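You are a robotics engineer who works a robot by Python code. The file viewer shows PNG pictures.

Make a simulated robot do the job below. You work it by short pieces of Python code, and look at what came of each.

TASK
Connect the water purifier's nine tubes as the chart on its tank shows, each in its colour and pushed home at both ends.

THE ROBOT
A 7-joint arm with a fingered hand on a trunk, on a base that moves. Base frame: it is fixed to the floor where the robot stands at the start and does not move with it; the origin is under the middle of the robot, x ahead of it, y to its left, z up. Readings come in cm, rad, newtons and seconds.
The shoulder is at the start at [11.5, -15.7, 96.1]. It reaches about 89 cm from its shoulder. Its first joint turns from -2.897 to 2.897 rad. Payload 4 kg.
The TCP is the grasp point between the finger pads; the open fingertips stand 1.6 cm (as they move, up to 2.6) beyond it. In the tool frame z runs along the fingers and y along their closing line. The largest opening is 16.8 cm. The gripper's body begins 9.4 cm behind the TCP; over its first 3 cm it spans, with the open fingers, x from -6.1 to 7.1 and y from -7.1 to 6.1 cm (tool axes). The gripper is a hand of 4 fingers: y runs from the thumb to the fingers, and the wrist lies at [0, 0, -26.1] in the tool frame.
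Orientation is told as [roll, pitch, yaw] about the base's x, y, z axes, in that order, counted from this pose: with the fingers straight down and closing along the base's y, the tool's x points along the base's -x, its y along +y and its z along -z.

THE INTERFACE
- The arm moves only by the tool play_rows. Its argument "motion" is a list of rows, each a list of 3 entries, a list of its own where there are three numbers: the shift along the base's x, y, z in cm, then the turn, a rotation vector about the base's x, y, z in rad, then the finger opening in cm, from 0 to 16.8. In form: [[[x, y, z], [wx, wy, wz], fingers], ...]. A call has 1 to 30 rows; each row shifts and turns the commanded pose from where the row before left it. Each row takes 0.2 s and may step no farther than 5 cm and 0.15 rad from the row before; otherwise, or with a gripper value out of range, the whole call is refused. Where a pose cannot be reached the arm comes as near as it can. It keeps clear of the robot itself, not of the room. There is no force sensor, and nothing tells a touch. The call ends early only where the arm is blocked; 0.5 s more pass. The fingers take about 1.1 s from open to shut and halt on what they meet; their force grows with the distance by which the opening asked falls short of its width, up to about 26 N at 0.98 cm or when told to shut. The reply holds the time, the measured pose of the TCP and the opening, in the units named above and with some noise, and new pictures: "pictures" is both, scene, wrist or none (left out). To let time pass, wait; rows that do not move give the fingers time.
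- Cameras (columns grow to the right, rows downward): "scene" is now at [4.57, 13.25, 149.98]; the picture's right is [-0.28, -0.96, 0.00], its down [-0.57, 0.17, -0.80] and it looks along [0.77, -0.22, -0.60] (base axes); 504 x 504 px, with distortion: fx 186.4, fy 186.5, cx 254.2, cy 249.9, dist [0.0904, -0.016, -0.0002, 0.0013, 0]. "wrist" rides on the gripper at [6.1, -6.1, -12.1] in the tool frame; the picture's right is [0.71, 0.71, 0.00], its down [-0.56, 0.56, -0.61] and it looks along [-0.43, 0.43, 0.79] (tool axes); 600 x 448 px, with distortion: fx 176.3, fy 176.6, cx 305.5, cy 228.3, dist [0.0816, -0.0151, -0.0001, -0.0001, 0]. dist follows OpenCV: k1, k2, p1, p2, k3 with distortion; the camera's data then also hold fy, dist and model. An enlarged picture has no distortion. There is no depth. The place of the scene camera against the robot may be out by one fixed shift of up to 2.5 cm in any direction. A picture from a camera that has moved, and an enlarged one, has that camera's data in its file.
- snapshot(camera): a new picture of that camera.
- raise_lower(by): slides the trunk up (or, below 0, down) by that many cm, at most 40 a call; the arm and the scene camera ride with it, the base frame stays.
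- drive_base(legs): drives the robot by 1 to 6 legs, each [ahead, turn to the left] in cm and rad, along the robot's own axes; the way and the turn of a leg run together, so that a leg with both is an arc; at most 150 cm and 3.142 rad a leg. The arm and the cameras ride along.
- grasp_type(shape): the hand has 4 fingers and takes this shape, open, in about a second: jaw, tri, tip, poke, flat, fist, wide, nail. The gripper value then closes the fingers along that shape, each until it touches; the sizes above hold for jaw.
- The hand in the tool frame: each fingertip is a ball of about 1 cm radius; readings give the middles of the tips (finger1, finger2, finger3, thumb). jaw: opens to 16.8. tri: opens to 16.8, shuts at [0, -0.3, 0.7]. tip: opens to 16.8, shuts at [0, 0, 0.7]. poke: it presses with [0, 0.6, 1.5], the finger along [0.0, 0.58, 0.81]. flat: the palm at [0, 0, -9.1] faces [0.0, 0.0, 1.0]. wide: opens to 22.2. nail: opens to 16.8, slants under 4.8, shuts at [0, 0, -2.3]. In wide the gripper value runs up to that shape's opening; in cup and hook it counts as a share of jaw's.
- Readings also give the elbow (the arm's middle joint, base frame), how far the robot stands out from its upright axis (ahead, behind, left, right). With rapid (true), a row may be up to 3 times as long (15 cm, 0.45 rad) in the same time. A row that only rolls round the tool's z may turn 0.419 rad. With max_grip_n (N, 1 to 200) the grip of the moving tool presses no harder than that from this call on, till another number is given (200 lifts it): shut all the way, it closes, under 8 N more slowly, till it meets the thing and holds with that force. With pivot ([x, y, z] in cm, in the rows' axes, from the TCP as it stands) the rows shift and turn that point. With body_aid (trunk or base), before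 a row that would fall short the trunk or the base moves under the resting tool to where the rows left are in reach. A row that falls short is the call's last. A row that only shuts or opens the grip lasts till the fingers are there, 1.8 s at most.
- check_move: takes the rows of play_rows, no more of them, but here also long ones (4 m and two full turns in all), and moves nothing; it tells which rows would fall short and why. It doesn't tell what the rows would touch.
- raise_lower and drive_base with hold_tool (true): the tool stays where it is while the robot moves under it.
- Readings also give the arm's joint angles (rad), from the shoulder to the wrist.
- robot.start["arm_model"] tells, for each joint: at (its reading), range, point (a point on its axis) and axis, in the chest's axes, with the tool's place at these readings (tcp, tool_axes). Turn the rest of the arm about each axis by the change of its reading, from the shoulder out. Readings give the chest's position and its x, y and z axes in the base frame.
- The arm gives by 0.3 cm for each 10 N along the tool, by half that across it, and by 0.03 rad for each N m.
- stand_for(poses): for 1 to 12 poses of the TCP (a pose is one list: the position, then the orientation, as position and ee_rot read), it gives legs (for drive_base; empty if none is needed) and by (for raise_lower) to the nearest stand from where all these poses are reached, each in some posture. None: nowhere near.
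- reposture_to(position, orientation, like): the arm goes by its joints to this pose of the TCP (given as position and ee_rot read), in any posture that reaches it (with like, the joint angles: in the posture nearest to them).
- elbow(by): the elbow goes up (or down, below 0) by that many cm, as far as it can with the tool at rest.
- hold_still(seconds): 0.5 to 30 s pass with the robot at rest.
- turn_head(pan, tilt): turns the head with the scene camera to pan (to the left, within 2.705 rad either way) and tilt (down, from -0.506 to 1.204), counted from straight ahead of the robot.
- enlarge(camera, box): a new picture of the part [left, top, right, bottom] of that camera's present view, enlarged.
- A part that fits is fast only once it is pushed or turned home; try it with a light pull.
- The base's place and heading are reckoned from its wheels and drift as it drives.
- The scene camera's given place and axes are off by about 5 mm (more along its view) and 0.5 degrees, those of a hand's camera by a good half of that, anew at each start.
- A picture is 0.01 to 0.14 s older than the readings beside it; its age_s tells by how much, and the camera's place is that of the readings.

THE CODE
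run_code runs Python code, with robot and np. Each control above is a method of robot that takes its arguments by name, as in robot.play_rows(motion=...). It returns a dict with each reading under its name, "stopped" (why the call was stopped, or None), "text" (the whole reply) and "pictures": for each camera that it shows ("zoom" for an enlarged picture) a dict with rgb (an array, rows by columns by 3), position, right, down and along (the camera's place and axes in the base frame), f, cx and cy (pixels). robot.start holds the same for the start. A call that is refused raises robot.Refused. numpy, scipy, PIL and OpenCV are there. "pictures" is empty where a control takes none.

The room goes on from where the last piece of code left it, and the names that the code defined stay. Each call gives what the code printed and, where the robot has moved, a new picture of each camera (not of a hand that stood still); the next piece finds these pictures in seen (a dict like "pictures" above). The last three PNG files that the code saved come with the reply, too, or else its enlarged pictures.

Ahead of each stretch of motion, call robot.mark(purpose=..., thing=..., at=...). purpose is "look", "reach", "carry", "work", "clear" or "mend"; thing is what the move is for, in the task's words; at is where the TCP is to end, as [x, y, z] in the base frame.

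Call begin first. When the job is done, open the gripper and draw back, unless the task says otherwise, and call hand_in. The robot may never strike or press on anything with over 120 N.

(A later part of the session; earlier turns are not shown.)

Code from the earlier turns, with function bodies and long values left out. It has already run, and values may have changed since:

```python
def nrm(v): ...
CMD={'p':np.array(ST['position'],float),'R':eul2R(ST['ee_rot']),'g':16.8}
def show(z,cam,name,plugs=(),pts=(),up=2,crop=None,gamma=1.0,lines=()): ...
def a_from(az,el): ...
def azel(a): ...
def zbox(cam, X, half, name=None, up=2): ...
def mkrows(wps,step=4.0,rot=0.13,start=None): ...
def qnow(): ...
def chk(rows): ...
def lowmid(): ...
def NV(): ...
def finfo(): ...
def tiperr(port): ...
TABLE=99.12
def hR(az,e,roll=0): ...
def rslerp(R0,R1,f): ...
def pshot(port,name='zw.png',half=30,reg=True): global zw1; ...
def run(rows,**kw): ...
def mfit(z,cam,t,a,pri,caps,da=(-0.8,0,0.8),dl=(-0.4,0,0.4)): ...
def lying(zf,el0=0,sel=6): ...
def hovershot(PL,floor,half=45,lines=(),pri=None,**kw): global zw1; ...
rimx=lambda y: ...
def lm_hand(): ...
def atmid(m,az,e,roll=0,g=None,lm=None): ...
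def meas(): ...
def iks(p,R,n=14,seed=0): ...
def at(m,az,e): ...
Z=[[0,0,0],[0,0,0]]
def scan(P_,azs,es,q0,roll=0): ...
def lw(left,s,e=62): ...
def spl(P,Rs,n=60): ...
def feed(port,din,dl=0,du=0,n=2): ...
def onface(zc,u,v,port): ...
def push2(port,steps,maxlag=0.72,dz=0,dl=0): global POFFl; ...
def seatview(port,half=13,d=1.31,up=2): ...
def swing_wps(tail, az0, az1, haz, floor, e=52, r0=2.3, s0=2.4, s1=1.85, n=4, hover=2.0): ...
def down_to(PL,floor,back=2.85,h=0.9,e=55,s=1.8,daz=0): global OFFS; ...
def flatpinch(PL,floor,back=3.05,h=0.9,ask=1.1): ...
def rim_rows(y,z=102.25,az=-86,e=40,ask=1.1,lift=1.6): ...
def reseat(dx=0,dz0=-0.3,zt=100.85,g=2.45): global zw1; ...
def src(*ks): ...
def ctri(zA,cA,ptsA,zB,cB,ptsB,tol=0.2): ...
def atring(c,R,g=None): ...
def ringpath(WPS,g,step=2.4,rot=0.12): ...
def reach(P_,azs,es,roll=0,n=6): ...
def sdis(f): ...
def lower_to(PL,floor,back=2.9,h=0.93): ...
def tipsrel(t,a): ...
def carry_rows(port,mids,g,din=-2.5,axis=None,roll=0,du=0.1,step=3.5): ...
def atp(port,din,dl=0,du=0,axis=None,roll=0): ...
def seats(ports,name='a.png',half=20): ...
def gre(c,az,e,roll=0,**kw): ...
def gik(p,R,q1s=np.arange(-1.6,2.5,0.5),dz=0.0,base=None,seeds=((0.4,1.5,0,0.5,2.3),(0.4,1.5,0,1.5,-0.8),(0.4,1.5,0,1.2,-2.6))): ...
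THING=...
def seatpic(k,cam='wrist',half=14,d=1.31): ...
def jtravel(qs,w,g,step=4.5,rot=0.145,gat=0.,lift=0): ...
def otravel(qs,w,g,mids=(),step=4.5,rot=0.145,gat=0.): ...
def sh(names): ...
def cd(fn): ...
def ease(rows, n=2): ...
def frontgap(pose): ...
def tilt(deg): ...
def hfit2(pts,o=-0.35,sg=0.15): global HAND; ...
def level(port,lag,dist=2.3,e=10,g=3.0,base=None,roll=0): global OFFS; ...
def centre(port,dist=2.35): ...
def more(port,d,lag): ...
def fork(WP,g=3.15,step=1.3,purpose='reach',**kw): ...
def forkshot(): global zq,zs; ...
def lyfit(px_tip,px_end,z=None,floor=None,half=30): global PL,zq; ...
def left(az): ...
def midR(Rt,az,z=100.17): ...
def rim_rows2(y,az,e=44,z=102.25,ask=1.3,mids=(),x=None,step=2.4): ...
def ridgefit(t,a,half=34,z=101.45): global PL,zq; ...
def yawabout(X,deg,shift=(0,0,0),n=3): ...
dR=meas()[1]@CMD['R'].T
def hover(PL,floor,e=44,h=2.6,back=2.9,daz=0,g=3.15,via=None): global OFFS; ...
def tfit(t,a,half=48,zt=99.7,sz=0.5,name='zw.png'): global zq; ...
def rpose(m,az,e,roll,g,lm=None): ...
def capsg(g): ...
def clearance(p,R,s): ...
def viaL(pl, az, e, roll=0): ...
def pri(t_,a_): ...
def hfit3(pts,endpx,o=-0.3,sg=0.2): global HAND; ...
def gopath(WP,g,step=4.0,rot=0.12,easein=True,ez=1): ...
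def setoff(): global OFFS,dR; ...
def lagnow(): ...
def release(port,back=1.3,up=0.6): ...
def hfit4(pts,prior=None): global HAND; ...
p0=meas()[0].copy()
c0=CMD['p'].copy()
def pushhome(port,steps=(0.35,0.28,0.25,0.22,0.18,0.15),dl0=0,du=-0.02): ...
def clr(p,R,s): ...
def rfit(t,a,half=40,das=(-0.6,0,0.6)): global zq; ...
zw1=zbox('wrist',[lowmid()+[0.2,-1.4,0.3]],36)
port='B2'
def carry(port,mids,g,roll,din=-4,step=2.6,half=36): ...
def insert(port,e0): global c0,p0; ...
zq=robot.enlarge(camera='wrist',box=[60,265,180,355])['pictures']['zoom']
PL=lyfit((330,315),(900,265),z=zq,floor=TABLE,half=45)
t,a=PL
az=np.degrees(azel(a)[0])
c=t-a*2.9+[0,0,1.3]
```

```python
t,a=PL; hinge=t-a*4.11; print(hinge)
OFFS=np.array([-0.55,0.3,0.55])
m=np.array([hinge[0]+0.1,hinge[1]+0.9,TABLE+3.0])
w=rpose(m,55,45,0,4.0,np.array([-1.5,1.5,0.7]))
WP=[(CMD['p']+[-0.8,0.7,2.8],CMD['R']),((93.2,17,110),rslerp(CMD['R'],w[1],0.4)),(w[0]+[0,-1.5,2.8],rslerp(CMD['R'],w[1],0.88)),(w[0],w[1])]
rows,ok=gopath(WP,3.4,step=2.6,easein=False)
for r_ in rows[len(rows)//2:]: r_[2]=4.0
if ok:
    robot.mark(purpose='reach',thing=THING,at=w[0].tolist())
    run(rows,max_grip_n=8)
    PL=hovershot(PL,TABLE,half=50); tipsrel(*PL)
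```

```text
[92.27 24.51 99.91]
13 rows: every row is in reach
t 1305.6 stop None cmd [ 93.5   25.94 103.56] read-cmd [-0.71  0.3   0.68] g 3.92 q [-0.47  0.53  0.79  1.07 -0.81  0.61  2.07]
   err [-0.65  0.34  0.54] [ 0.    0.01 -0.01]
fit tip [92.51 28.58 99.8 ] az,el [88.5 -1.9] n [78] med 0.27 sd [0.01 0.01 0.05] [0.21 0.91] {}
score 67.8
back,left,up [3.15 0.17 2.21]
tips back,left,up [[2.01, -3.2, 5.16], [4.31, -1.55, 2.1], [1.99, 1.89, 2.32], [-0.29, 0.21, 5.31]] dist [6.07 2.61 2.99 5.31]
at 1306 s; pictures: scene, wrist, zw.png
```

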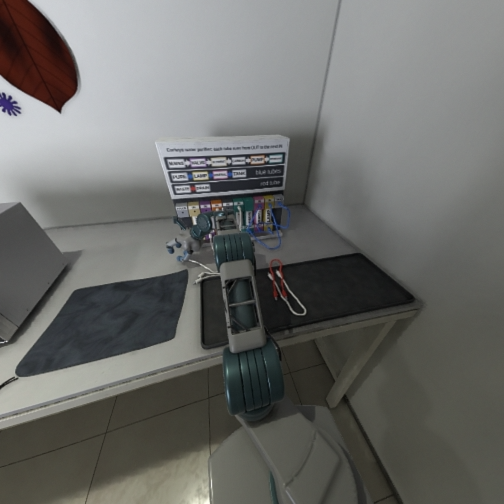

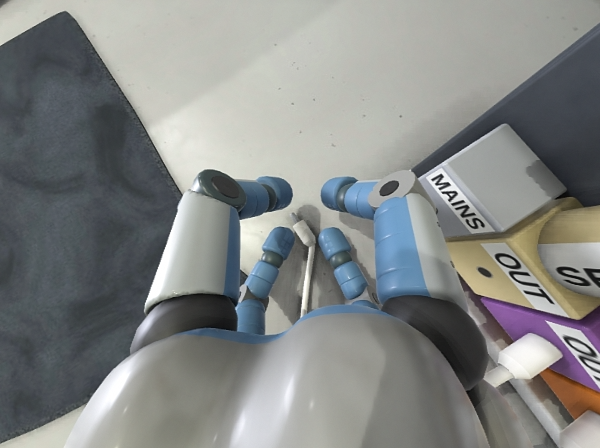

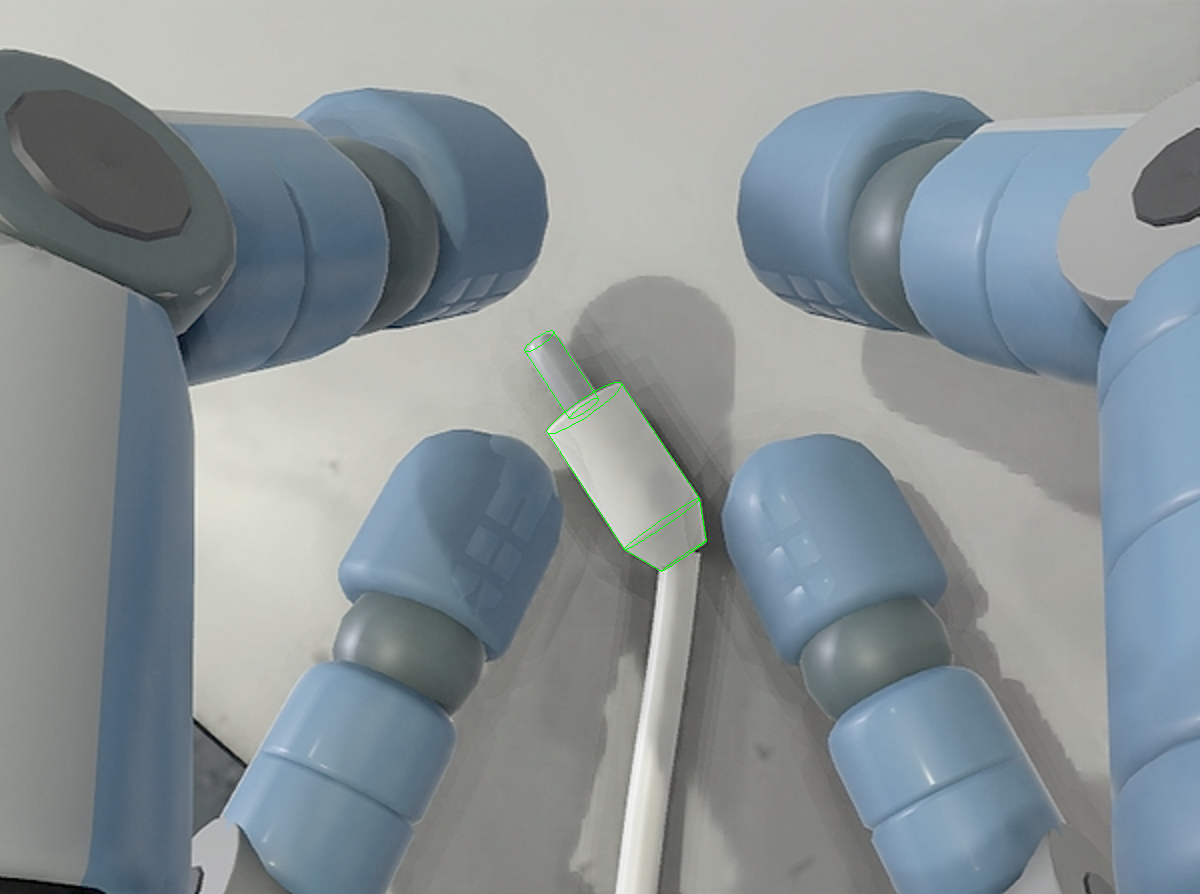

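```python
t,a=PL; hinge=t-a*4.11
setoff(); lm=lm_hand()
m0=np.array([hinge[0]+0.1,hinge[1]+1.0,TABLE+1.0]); m1=np.array([hinge[0]+0.95,hinge[1]+0.9,TABLE+0.97])
w0=rpose(m0,56,45,0,4.0,lm); w1=rpose(m1,56,45,0,3.1,np.array([-1.25,1.25,0.68]))
rows=mkrows([(w0[0],w0[1],4.0,0.9)])+mkrows([(w1[0],w1[1],3.1,0.4)],start=(w0[0],w0[1],4.0))
robot.mark(purpose='reach',thing=THING,at=w1[0].tolist())
run(rows,max_grip_n=8); finfo()
a=a_from(np.radians(62),0); PL=(hinge+a*4.11+[0.2,0,0],a)
PL=hovershot(PL,TABLE,half=44); tipsrel(*PL)
```

```text
t 1307.0 stop None cmd [ 94.43  25.67 101.28] read-cmd [-0.49  0.35  0.5 ] g 3.02 q [-0.43  0.48  0.87  1.02 -0.81  0.59  2.05]
   err [-0.5   0.27  0.46] [ 0.    0.01 -0.  ]
g 3.02 tips(u,w,z): cam side [ 1.8  -1.81  0.67] [1.85 1.83 0.69] far side [-1.8  -1.76  0.75] [-1.76  1.73  0.7 ] z world [102.53  99.93 100.02 102.57]
fit tip [ 93.92  27.32 101.33] az,el [72.4 -7.5] n [62] med 1.02 sd [0.01 0.03 0.12] [0.28 1.05] {}
score 36.2
back,left,up [ 1.83 -0.21 -1.63]
tips back,left,up [[0.32, -2.66, 1.15], [2.32, -1.88, -1.74], [1.34, 1.46, -1.52], [-0.76, 0.81, 1.34]] dist [2.9  2.56 2.11 1.56]
at 1308 s; pictures: scene, wrist, zw.png
```

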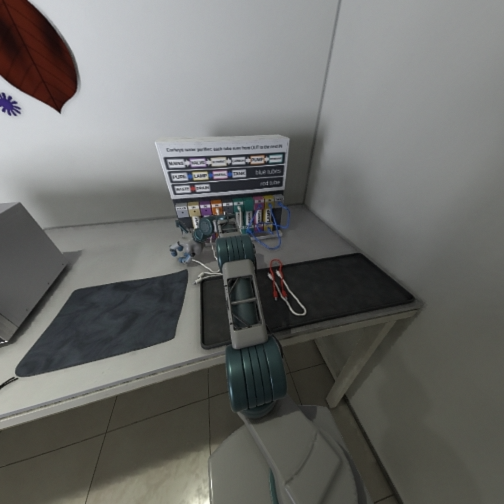

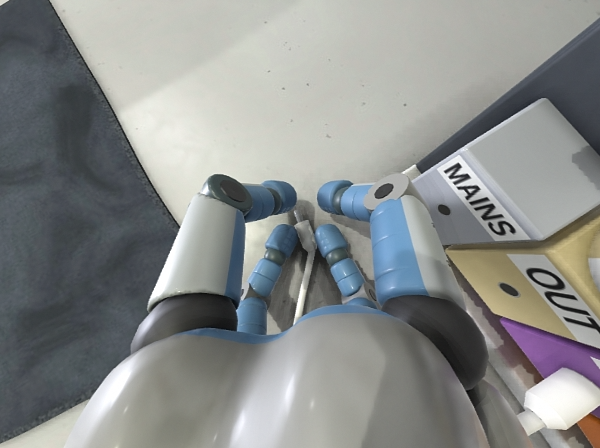

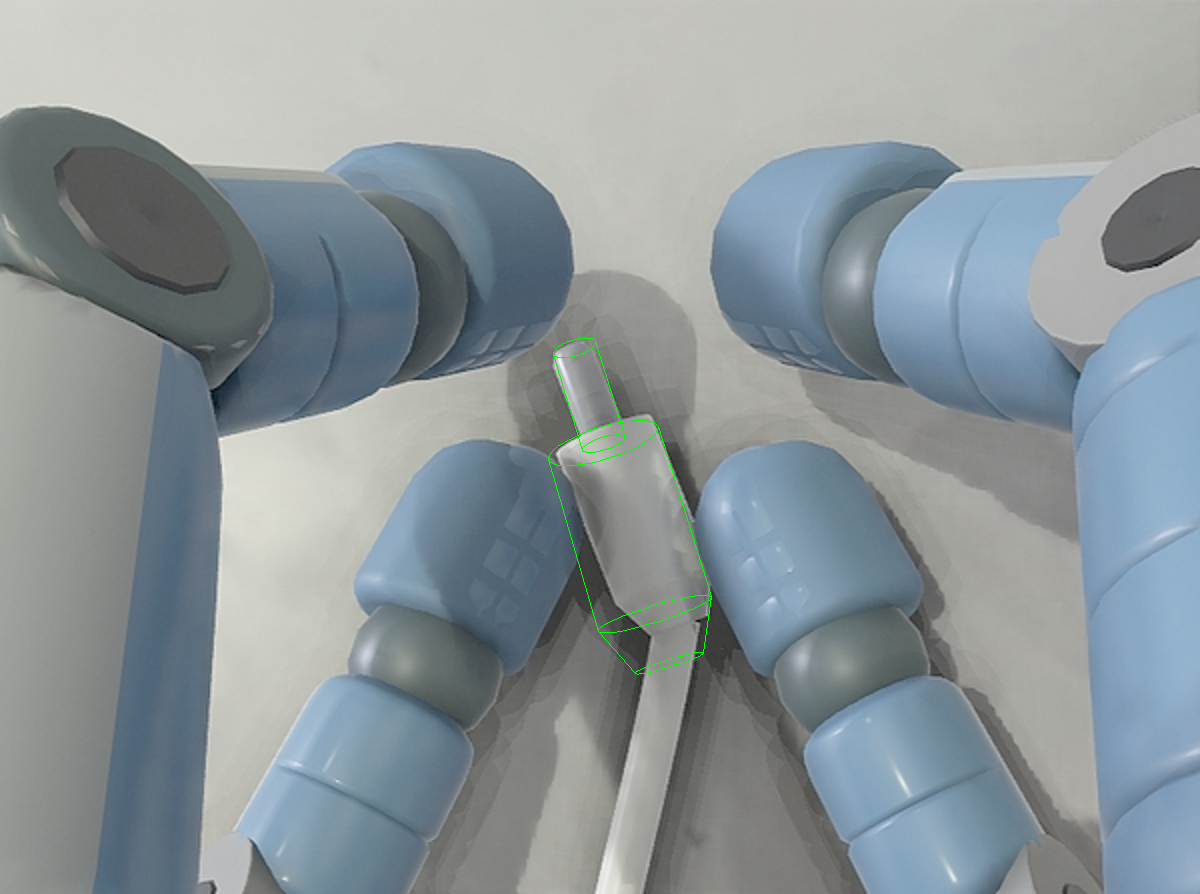

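```python
PL=lyfit((572,343),(675,627),z=zw1,floor=TABLE,half=44)
t,a=PL; az=np.degrees(azel(a)[0]); print(az)
c=t-a*2.9+[0,0,1.3]
for az_ in (64,67,70): print(az_,[gre(c,az_,e_)[:5] for e_ in (40,43,46)])
```

```text
fit tip [93.98 27.71 99.82] az,el [77.4 -0.7] n [60] med 0.3 sd [0.01 0.01 0.05] [0.23 0.75] {}
score 49.9
tips back,left,up [[0.82, -2.66, 2.68], [3.08, -1.68, 0.05], [1.8, 1.57, 0.15], [-0.57, 0.71, 2.74]] dist [3.78 1.68 1.57 2.83]
77.36920178405866
64 ['0.64 ', '0.61 ', '0.57 ']
67 ['0.47 ', '0.47 ', '0.44 ']
70 ['0.32 ', 'x', 'x']
at 1308 s; pictures: zw.png
```

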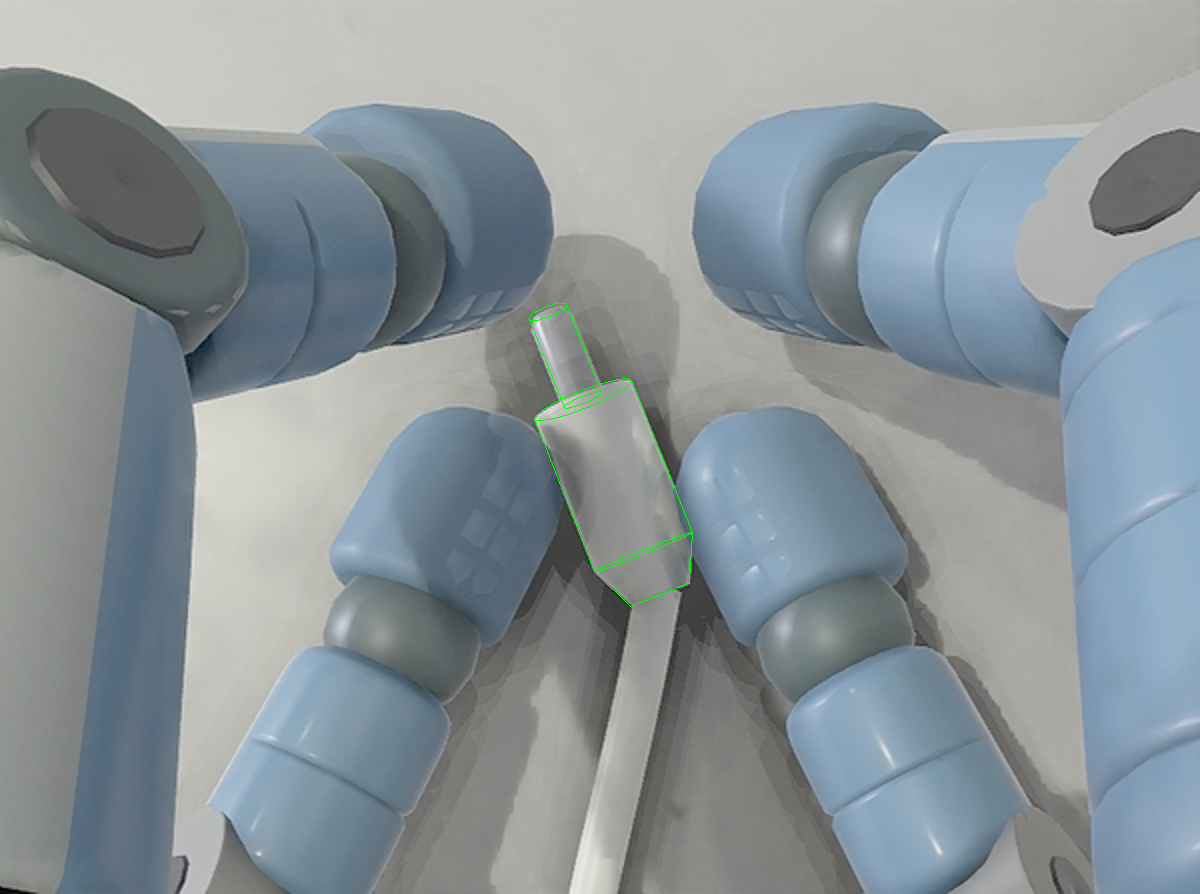

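```python
setoff(); lm=lm_hand()
t,a=PL; l_=nrm(np.cross([0,0,1],a))
m=t-nrm(a*[1,1,0])*2.95+l_*0.03; m[2]=TABLE+0.9
w=rpose(m,66,44.5,0,3.1,lm)
rows=mkrows([(w[0],dR.T@w[1],3.1,0.4)],rot=0.07)
c=chk(rows)
if 'every row' in c['text']:
    run(rows+[Z+[2.6]],max_grip_n=8,quiet=True); finfo()
    PL=hovershot(PL,TABLE,half=44); tipsrel(*PL)
```

```text
3 rows: every row is in reach
g 2.55 tips(u,w,z): cam side [ 1.58 -1.56  0.74] [1.57 1.58 0.62] far side [-1.71 -1.7   0.77] [-1.73  1.65  0.66] z world [102.35 100.01 100.08 102.44]
fit tip [94.34 27.68 99.76] az,el [71.2 -1.3] n [63] med 0.44 sd [0.01 0.01 0.05] [0.23 0.82] {}
score 53.9
back,left,up [3.04 0.03 0.21]
tips back,left,up [[0.9, -1.72, 2.57], [3.15, -1.64, 0.18], [2.94, 1.7, 0.25], [0.71, 1.42, 2.66]] dist [3.1  1.65 1.72 3.02]
at 1310 s; pictures: scene, wrist, zw.png
```

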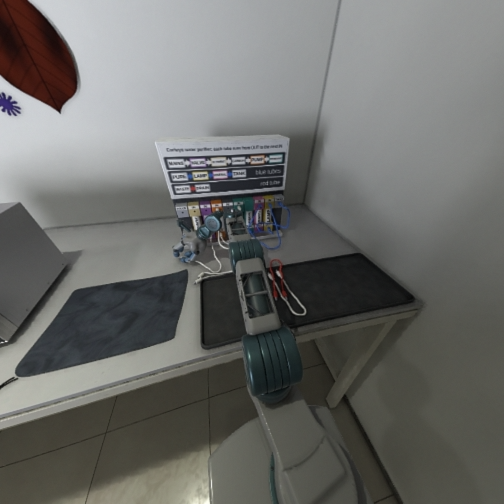

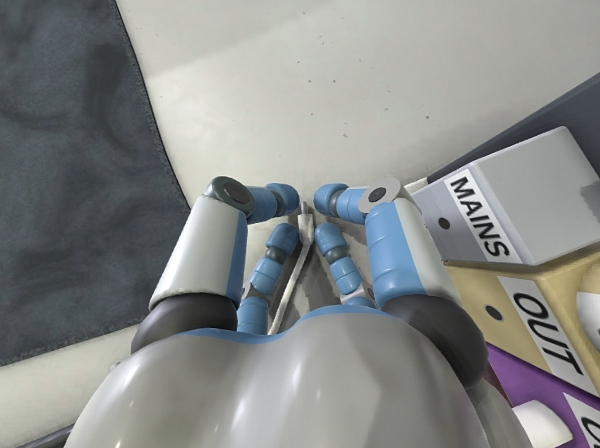

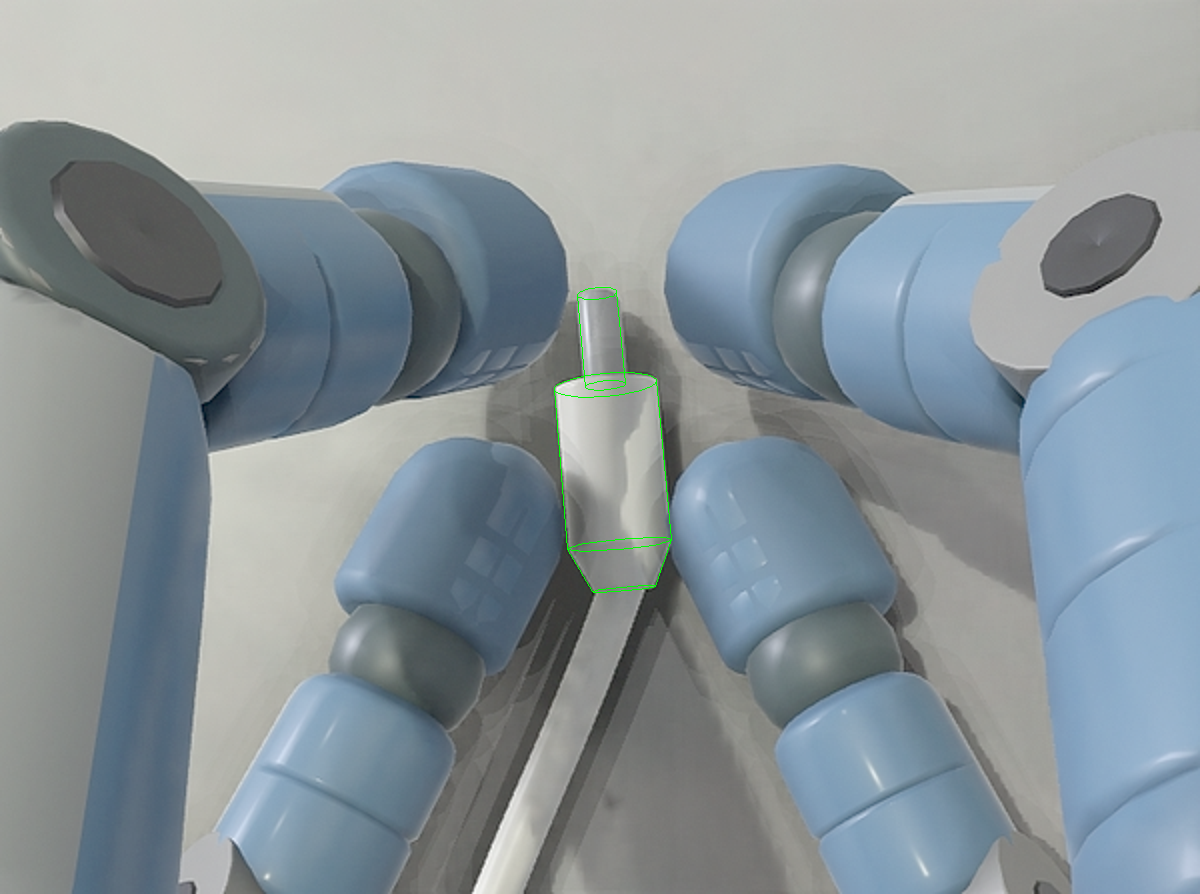

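```python
setoff(); OFFS=np.array([-0.6,0.38,0.47])
rows,p_=rim_rows2(13.5,88,x=rimx(13.5)+0.1,mids=[((-1,-0.2,2.4),66,44.5),((-8,-2,3.6),73,44),((-15,-8,3.8),83,44)])
c=chk(rows)
if 'every row' in c['text']:
    pre=[[[0,0,-0.17],[0,0,0],1.3],Z+[1.3]]
    rows[1][0]=(np.array(rows[1][0])+[0,0,0.17]).tolist()
    robot.mark(purpose='carry',thing=THING,at=p_.tolist())
    run(pre+rows,max_grip_n=8)
    finfo(); print(lowmid(), rimx(13.5)+0.05)
    zw1=zbox('wrist',[lowmid()],55); show(zw1,'w','zw.png',gamma=0.55,pts=[np.array([rimx(y)+0.05,y,100.75]) for y in (8,9,10,11)])
```

```text
14 rows: every row is in reach
t 1313.5 stop None cmd [ 75.94  13.67 103.19] read-cmd [-0.63  0.07  0.47] g 1.3 q [-0.12  0.51  0.55  1.59 -1.31  0.79  1.55]
   err [-0.57  0.26  0.35] [-0.    0.01 -0.01]
g 1.3 tips(u,w,z): cam side [ 1.09 -1.09  0.73] [1.07 1.1  0.7 ] far side [-1.12 -1.03  0.73] [-1.12  1.12  0.63] z world [103.81 102.23 102.31 103.83]
[ 75.3   13.65 102.27] 75.26745
at 1314 s; pictures: scene, wrist, zw.png
```

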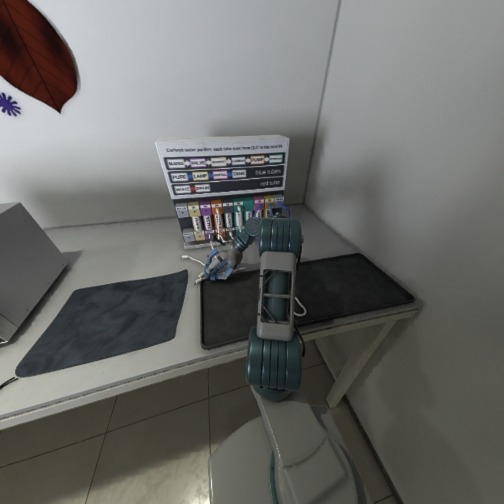

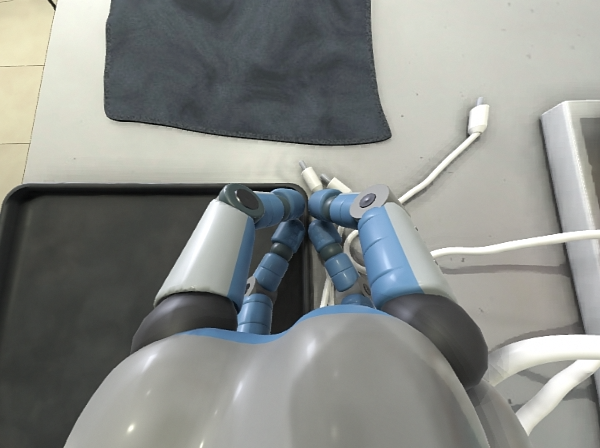

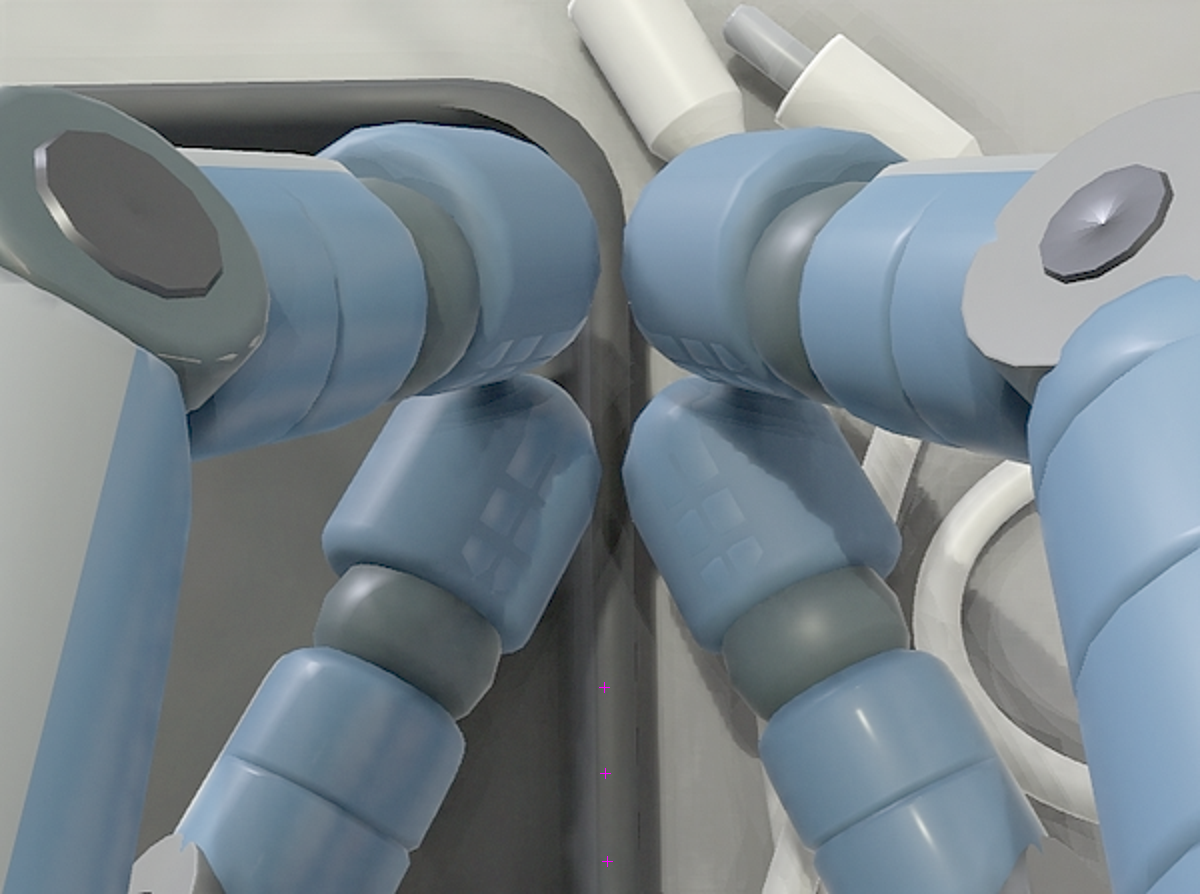

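```python
zq=robot.enlarge(camera='wrist',box=[430,85,530,160])['pictures']['zoom']
show(zq,'w','a.png',gamma=0.8)
```

```text
at 1314 s; pictures: a.png
```

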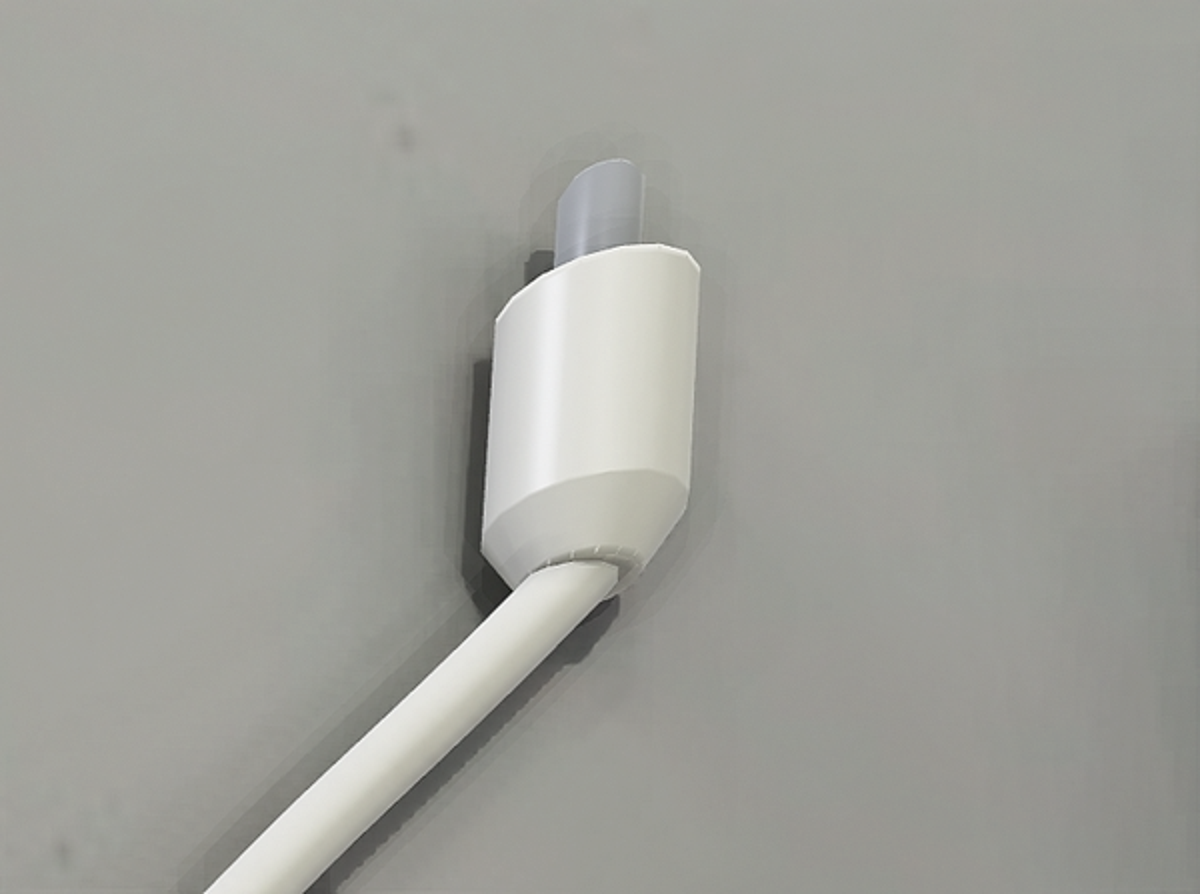

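```python
PL=lyfit((603,170),(578,578),z=zq,floor=TABLE,half=30)
t,a=PL; az=np.degrees(azel(a)[0]); print(az)
OFFS=np.array([-0.55,0.3,0.5])
m=t-nrm(a*[1,1,0])*2.9; m[2]=TABLE+2.8
azh=min(az,66)
w=rpose(m,azh,44.5,0,3.3,np.array([-1.27,1.27,0.68]))
WP=[(CMD['p']+[1.2,1.0,2.2],hR(86,44)),((85,22,106),73,44),(w[0]+[-1.6,-0.4,1.6],hR(azh+1,44.5)),(w[0],w[1])]
rows,ok=gopath(WP,3.3,step=3.2,easein=False)
if ok:
    robot.mark(purpose='mend',thing=THING,at=w[0].tolist())
    run(rows,max_grip_n=8)
    PL=hovershot(PL,TABLE,half=48); tipsrel(*PL)
```

```text
fit tip [94.62 27.17 99.74] az,el [77.2 -0.5] n [73] med 0.49 sd [0.05 0.04 0.05] [0.33 0.37] {}
score 62.4
tips back,left,up [[15.75, 14.99, 3.93], [17.26, 14.78, 2.34], [17.72, 16.89, 2.41], [16.17, 17.15, 3.95]] dist [15.5  14.97 17.06 17.59]
77.1976228025105
10 rows: would fall short: row 9 (row 9: the arm can't take that pose from this posture; short by 1.1 cm and 0.017 rad; no clear posture reaches the last pose from here; it does with the base 10.0 cm ahead and 0.0 to the left; it does with
at 1314 s; pictures: scene, wrist, zw.png
```

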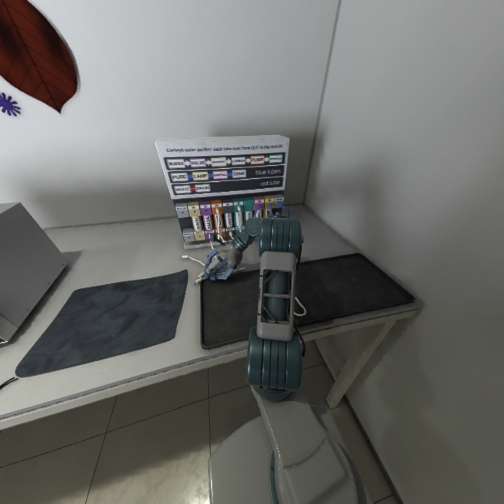

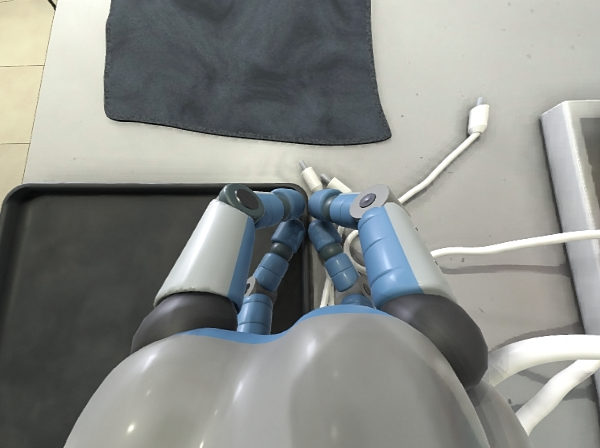

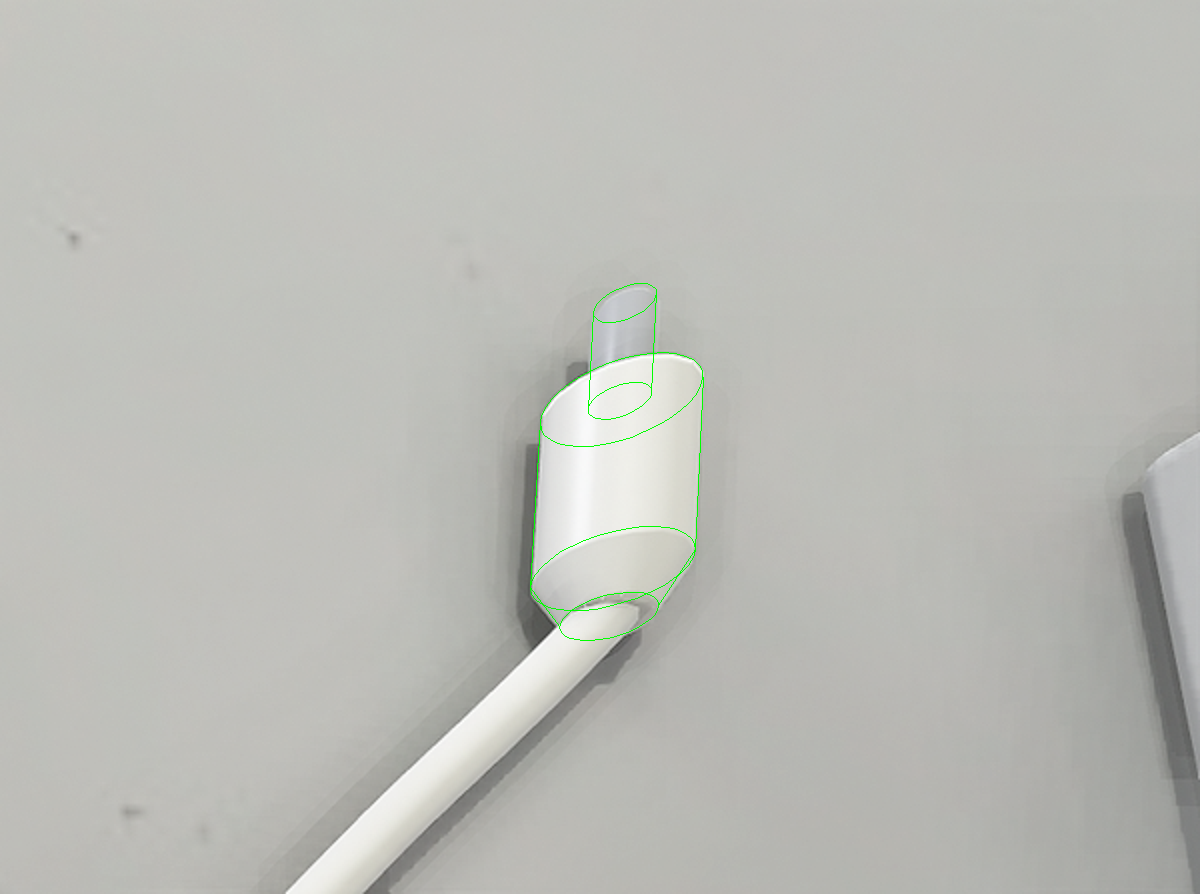

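```python
import inspect
s=robot.snapshot(camera='scene'); w=robot.snapshot(camera='wrist')
from PIL import Image
Image.fromarray(s['pictures']['scene']['rgb']).resize((1008,1008),Image.LANCZOS).save('s.png')
Image.fromarray(w['pictures']['wrist']['rgb']).resize((1200,896),Image.LANCZOS).save('w.png')
print(s['text'][:1500])
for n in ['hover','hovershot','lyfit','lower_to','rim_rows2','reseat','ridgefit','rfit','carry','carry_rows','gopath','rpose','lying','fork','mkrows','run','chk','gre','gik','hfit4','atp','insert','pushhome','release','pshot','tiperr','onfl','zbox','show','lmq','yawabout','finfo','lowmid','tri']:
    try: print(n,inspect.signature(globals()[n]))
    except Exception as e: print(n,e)
print(PL,CMD)
```

```text
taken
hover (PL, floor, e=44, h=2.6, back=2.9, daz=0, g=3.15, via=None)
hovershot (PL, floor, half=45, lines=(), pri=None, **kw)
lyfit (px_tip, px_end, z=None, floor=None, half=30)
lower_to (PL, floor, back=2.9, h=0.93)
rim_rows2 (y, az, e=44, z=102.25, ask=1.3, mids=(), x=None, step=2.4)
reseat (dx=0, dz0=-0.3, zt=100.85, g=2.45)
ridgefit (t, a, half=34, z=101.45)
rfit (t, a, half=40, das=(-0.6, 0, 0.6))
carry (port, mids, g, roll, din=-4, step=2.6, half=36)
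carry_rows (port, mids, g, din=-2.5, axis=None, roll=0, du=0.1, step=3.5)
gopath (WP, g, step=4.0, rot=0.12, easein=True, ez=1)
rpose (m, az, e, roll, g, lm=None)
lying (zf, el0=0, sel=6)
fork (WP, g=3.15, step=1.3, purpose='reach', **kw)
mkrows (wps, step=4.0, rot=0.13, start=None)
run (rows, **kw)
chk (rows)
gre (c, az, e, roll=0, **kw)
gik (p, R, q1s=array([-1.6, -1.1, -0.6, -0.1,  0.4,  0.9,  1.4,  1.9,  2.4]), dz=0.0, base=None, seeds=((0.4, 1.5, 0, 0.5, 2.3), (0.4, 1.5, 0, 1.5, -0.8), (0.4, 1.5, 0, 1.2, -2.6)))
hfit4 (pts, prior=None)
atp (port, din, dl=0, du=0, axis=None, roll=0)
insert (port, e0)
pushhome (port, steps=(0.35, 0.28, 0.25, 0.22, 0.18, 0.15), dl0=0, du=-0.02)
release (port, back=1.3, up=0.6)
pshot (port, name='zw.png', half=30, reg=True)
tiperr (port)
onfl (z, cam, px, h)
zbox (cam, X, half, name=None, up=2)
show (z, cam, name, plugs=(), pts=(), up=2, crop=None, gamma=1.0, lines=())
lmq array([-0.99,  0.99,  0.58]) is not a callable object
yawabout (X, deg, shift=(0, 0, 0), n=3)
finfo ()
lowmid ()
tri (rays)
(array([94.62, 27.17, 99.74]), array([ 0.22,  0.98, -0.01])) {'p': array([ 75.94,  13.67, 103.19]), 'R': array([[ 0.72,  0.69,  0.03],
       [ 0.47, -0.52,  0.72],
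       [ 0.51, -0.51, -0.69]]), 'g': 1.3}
at 1314 s; pictures: s.png, w.png
```

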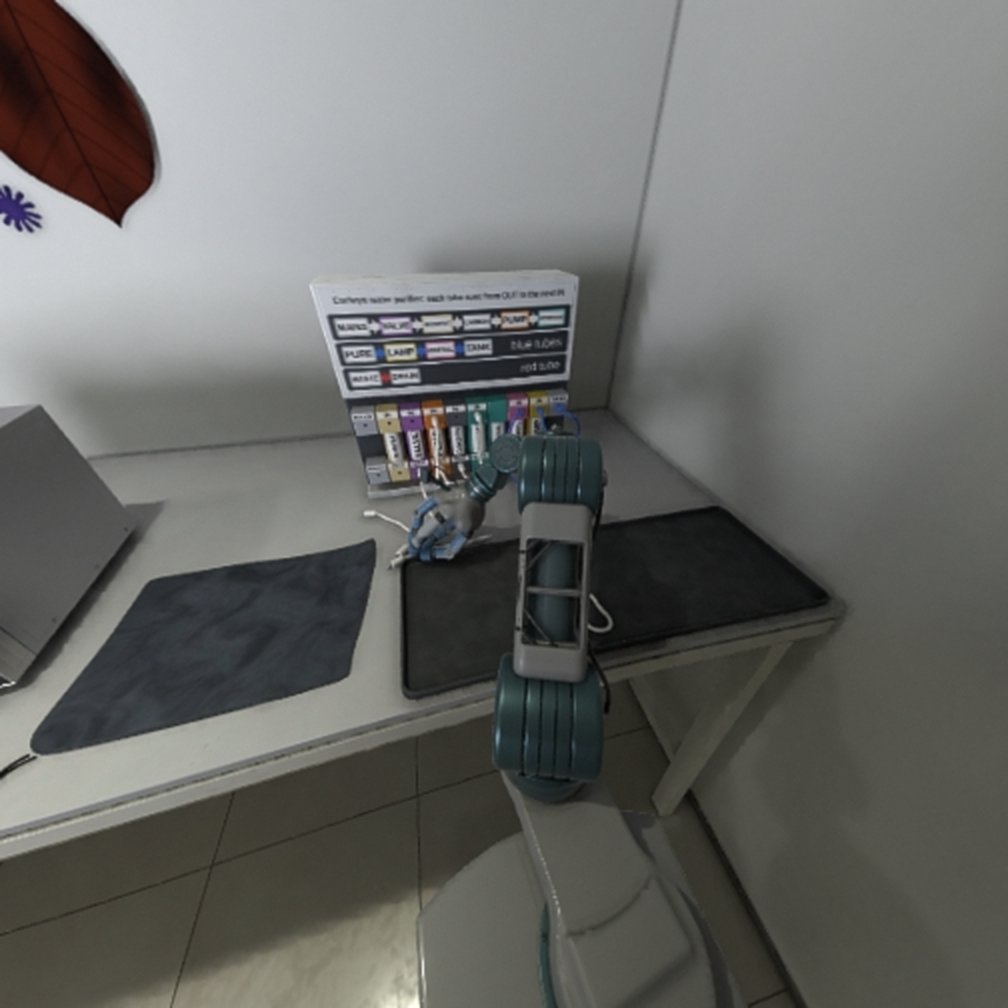

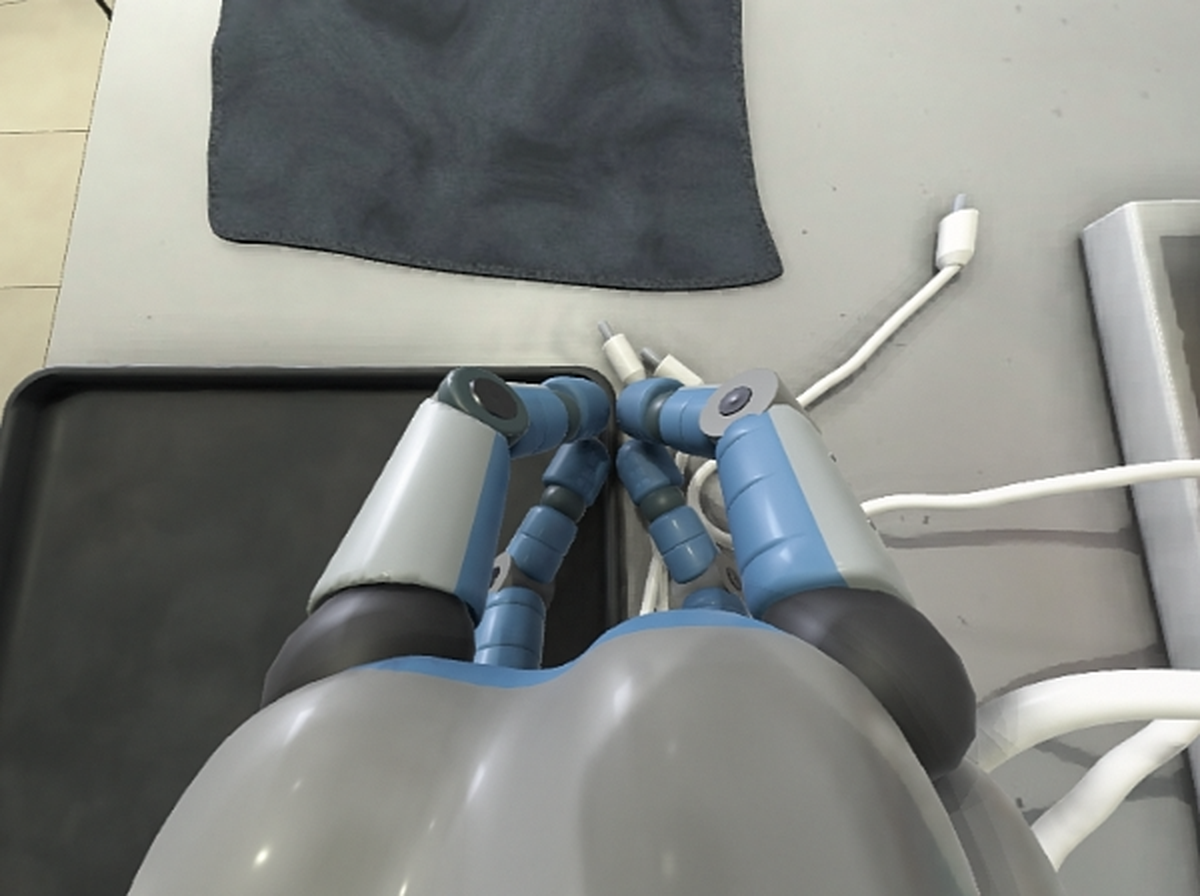

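```python
for f in [hover,hovershot,lower_to,rpose,lowmid,fork,rim_rows2,reseat,gre,yawabout,finfo]:
    print('##',f.__name__); cd(f)
```

```text
## hover
hover: PL unpack_sequence2 ->t, a; np .degrees azel a call1 0 [] call1 ->az, t; nrm a list0 (1, 1, 0) list_extend1 * call1 back * - ->m, floor; h + m 2 ->; atmid m, az daz + e, g ('g',) call4 ->w; dR .T w 1 [] @ ->R_; mkrows w 0 [] R_, g 1.6 tuple4 list1 0.12 ('rot',) call2 ->rows; chk rows call1 ->c; 'every row' c 'text' [] contains_op1 pop_jump_if_false1 return_const11 robot .mark 'reach' THING w 0 [] .tolist call0 ('purpose', 'thing', 'at') call3 ; run rows 8 ('max_grip_n',) call2 ; return_const16
## hovershot
hovershot: PL unpack_sequence2 ->t, a; zbox 'wrist' t, t a 4.1 * - list2 half call3 ->zw1; mfit zw1 'w' t, a pri copy1 to_bool pop_jump_if_true11 ; lying floor call1 caps_now 0.05 call1 tuple6 map0 kw dict_merge1 call1 unpack_sequence2 ->t, a; print 'back,left,up' rel t, a call2 call2 ; show zw1 'w' 'zw.png' t, a tuple2 list1 0.6 lines ('gamma', 'lines') call6 ; t, a tuple2 return_value
## lower_to
lower_to: PL unpack_sequence2 ->t, a; nrm a list0 (1, 1, 0) list_extend1 * call1 ->ah, t; ah, back * - ->m, floor; h + m 2 ->; m lowmid call0 - ->d; CMD 'g' [] ->g; run d list0 (1, 1, 0.2) list_extend1 * .tolist call0 list0 (0, 0, 0) list_extend1 g list3 0 0 d 2 [] 0.35 * list3 list0 (0, 0, 0) list_extend1 g list3 0 0 d 2 [] 0.3 * list3 list0 (0, 0, 0) list_extend1 g list3 0 0 d 2 [] 0.15 * list3 list0 (0, 0, 0) list_extend1 g list3 list4 8 True ('max_grip_n', 'quiet') call3 ; print 'down' lowmid call0 rel t, a call2 meas call0 0 [] CMD 'p' [] - .round 2 call1 call4 ; return_const0
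## rpose
rpose: np .array np .cos np .radians az call1 call1 np .sin np .radians az call1 call1 0 list3 call1 ->ah; rv ah np .radians roll call1 * call1 hR az, e call2 @ ->R; lm pop_jump_if_not_none39 g 2 / 1 + 0.5 * 1.0 * ->s; np .array s unary_negative s 0.68 list3 call1 ->lm; np .array m call1 R, lm @ - OFFS - R, g tuple3 return_value
## lowmid
lowmid: meas call0 unpack_sequence2 ->p, R; np .array ST 'fingertips' [] call1 ->f, p; R, f 1 [] f 2 [] + 2 / @ + return_value
## fork
fork: CMD 'p' [] .copy call0 list1 ->P; CMD 'R' [] list1 ->Rs; WP get_iter for_iter57 unpack_sequence3 ->m_, az; ->e; atmid m_, az e call3 ->w, P; .append w 0 [] call1 ; Rs .append w 1 [] call1 ; jump_backward59 end_for ; poses2rows spl P, Rs call2 g, step 0.11 ('step', 'rot') call4 ->rows; chk rows call1 ->rr; 'every row' rr 'text' [] contains_op0 pop_jump_if_false57 robot .mark purpose THING w 0 [] .tolist call0 ('purpose', 'thing', 'at') call3 ; run rows tuple1 'max_grip_n' 8 map1 kw dict_merge1 call1 ; return_const12 return_const0
## rim_rows2
rim_rows2: atmid x pop_jump_if_not_none14 rimx y call1 0.28 + jump_forward1 x y, z list3 az, e lmq ('lm',) call4 unpack_sequence3 ->p_, R_; ->_; CMD 'p' [] .copy call0 list1 ->P; CMD 'R' [] list1 ->Rs; mids get_iter for_iter82 unpack_sequence3 ->d_, az_; ->e_, P; .append CMD 'p' [] np .array d_ float call2 + call1 ; Rs .append hR az_, e_ call2 call1 ; jump_backward84 end_for ; P .append p_ call1 ; Rs .append R_ call1 ; poses2rows spl P, Rs call2 None step 0.12 ('step', 'rot') call4 ->rows; rows 0 [] unpack_sequence3 ->d; ->r_; ->g; (0.35, 0.65) get_iter f_ swap2 list0 swap2 get_iter for_iter80 ->f_; np .array d call1 f_ * .tolist call0 np .array r_ call1 f_ * .tolist call0 g list3 list_append2 jump_backward82 end_for ; swap2 ->f_; rows 1 None binary_slice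 + ->rows; ease rows 1 call2 ->rows; rows get_iter for_iter8 ->r_; ask r_ 2 ->; jump_backward10 end_for ; rows p_ tuple2 return_value swap2 ; swap2 ->f_; reraise0
## reseat
reseat: run dx 0 dz0 list3 list0 (0, 0, 0) list_extend1 CMD 'g' [] list3 list1 8 True ('max_grip_n', 'quiet') call3 ; run Z g list1 + list1 2 True ('max_grip_n', 'quiet') call3 ; zt lowmid call0 2 [] - ->dz; run 0 0 dz 3 / list3 list0 (0, 0, 0) list_extend1 g list3 list1 3 * Z g list1 + list1 + 2 ('max_grip_n',) call2 ; finfo call0 ; print lowmid call0 call1 ; zbox 'wrist' lowmid call0 list1 38 call3 ->zw1; show zw1 'w' 'zw.png' 0.5 ('gamma',) call4 return_value
## gre
gre: gik c hR az, e roll call3 tuple2 map0 kw dict_merge1 call1 ->o, o; to_bool pop_jump_if_true2 'x' return_value '%.2f %s n%d' o 0 [] 0 [] o 0 [] 1 [] .round 1 call1 .tolist call0 len o call1 tuple3 % return_value
## yawabout
yawabout: CMD 'p' [] .copy call0 CMD 'R' [] .copy call0 ->R, p; np .array X float call2 OFFS - ->X; list0 ->wps; range 1 n 1 + call2 get_iter for_iter117 ->k; rv np .array 0 0 np .radians deg call1 k * n / list3 call1 call1 ->Q, wps; .append X, Q p, X - @ + np .array shift call1 k * n / + Q, R @ None tuple3 call1 ; jump_backward119 end_for ; mkrows wps 0.145 ('rot',) call2 return_value
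## finfo
finfo: np .array ST 'fingertips' [] call1 ->f; np .c_ f UH @ f WH @ f None None slice2 2 tuple2 [] tuple3 [] ->uw; meas call0 unpack_sequence2 ->p, R; print 'g' ST 'gripper_width' [] 'tips(u,w,z): cam side' uw 0 [] uw 3 [] 'far side' uw 1 [] uw 2 [] 'z world' p, f R .T @ + None None slice2 2 tuple2 [] call10 ; return_const0
at 1314 s; pictures: none, as the robot has not moved
```

```python
t,a=PL
ah=nrm(a*[1,1,0])
for az in (60,62,64,66):
  for e in (43,44.5):
    out=[]
    for h in (2.6,0.95):
        m=t-ah*3.0; m[2]=TABLE+h
        w=atmid(m,az,e,g=3.15)
        out.append(gre(w[0],az,e))
    print(az,e,out)
print(qnow())
cd(atmid); cd(gopath); cd(lying); cd(mfit)
```

```text
60 43 ['0.60 [-0.1, 0.1, 0.9, 1.0, -0.9, 0.6, 2.1] n4', '0.64 [0.4, -0.6, 1.1, 0.7, -0.8, 0.6, 2.2] n4']
60 44.5 ['0.60 [-0.1, 0.1, 0.9, 0.9, -0.9, 0.6, 2.1] n2', '0.64 [-0.1, 0.1, 0.9, 1.0, -0.8, 0.6, 2.0] n4']
62 43 ['0.54 [-0.1, 0.1, 1.0, 0.8, -0.9, 0.6, 2.1] n2', '0.57 [-0.1, 0.1, 1.0, 0.9, -0.9, 0.6, 2.0] n4']
62 44.5 ['0.53 [-0.1, 0.1, 1.0, 0.8, -0.9, 0.7, 2.1] n2', '0.57 [-0.1, 0.1, 1.0, 0.9, -0.9, 0.6, 2.1] n2']
64 43 ['0.45 [-0.1, 0.1, 1.0, 0.7, -1.0, 0.7, 2.2] n2', '0.50 [-0.1, 0.1, 1.0, 0.8, -1.0, 0.6, 2.1] n2']
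64 44.5 ['0.39 [-0.1, 0.1, 1.1, 0.5, -1.1, 0.7, 2.3] n2', '0.49 [-0.1, 0.1, 1.0, 0.7, -1.0, 0.7, 2.1] n2']
66 43 ['x', '0.35 [-0.1, 0.1, 1.2, 0.5, -1.1, 0.7, 2.2] n2']
66 44.5 ['x', 'x']
[-0.12  0.51  0.55  1.59 -1.31  0.79  1.55]
atmid: toolR az, e 'top' roll call4 ->R; np .array m float call2 R, lm pop_jump_if_not_none10 lm_hand call0 jump_forward1 lm @ - OFFS - R, g tuple3 return_value
gopath: CMD 'p' [] .copy call0 list1 WP get_iter w swap2 list0 swap2 get_iter for_iter32 ->w; np .array w 0 [] float call2 list_append2 jump_backward34 end_for ; swap2 ->w; + ->P; CMD 'R' [] list1 WP get_iter w swap2 list0 swap2 get_iter for_iter41 ->w; len w call1 3 bool(==) pop_jump_if_false18 hR w 1 [] w 2 [] call2 jump_forward4 w 1 [] list_append2 jump_backward43 end_for ; swap2 ->w; + ->Rs; poses2rows spl P, Rs call2 None step, rot ('step', 'rot') call4 ->rows; easein to_bool pop_jump_if_false108 rows 0 [] unpack_sequence3 ->d, r_; ->_; (0.35, 0.65) get_iter f swap2 list0 swap2 get_iter for_iter80 ->f; np .array d call1 f * .tolist call0 np .array r_ call1 f * .tolist call0 g list3 list_append2 jump_backward82 end_for ; swap2 ->f; rows 1 None binary_slice + ->rows; ez to_bool pop_jump_if_false11 ease rows, ez call2 ->rows; rows get_iter for_iter7 ->r_, g; r_ 2 ->; jump_backward9 end_for ; chk rows call1 ->c; rows 'every row' c 'text' [] contains_op0 tuple2 return_value swap2 ; swap2 ->w; reraise0 swap2 ; swap2 ->w; reraise0 swap2 ; swap2 ->f; reraise0
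lying: el0 sel zf tuple3 <fn> make_function set_function_attribute8 return_value
   <lambda>: min t_ 2 [] 0.24 - t_, a_ 1.31 * - 2 [] 0.7 np .sqrt 1 a_ 2 [] 2 ** - call1 * - t_, a_ 3.5 * - 2 [] 0.7 np .sqrt 1 a_ 2 [] 2 ** - call1 * - call3 zf - 0.06 / np .degrees np .arcsin a_ 2 [] call1 call1 el0 - sel / 3 * list2 return_value
mfit: nrm np .cross list0 (0, 0, 1) list_extend1 a call2 call1 ->l; None ->best; da get_iter for_iter70 ->x; dl get_iter for_iter61 ->y; fitplug z, cam caps tuple3 list1 t, a x * + l, y * + a, pri (0.3, 0.15, 0.07) False ('prior', 'rngs', 'verbose') call6 unpack_sequence2 ->t_, a_; score z, cam t_, a_ caps call5 ->sc; best pop_jump_if_none10 sc, best 0 [] bool(>) pop_jump_if_true2 jump_backward57 sc, t_ a_ tuple3 ->best; jump_backward63 end_for ; jump_backward72 end_for ; fitplug z, cam caps tuple3 list1 best 1 [] best 2 [] pri (0.07, 0.05) ('prior', 'rngs') call5 unpack_sequence2 ->t_, a_; print 'score' round best 0 [] 1 call2 call2 ; t_, a_ tuple2 return_value push_exc_info Exception check_exc_match pop_jump_if_false4 ; pop_except jump_backward134 reraise0 copy3 pop_except reraise1
at 1314 s; pictures: none, as the robot has not moved
```

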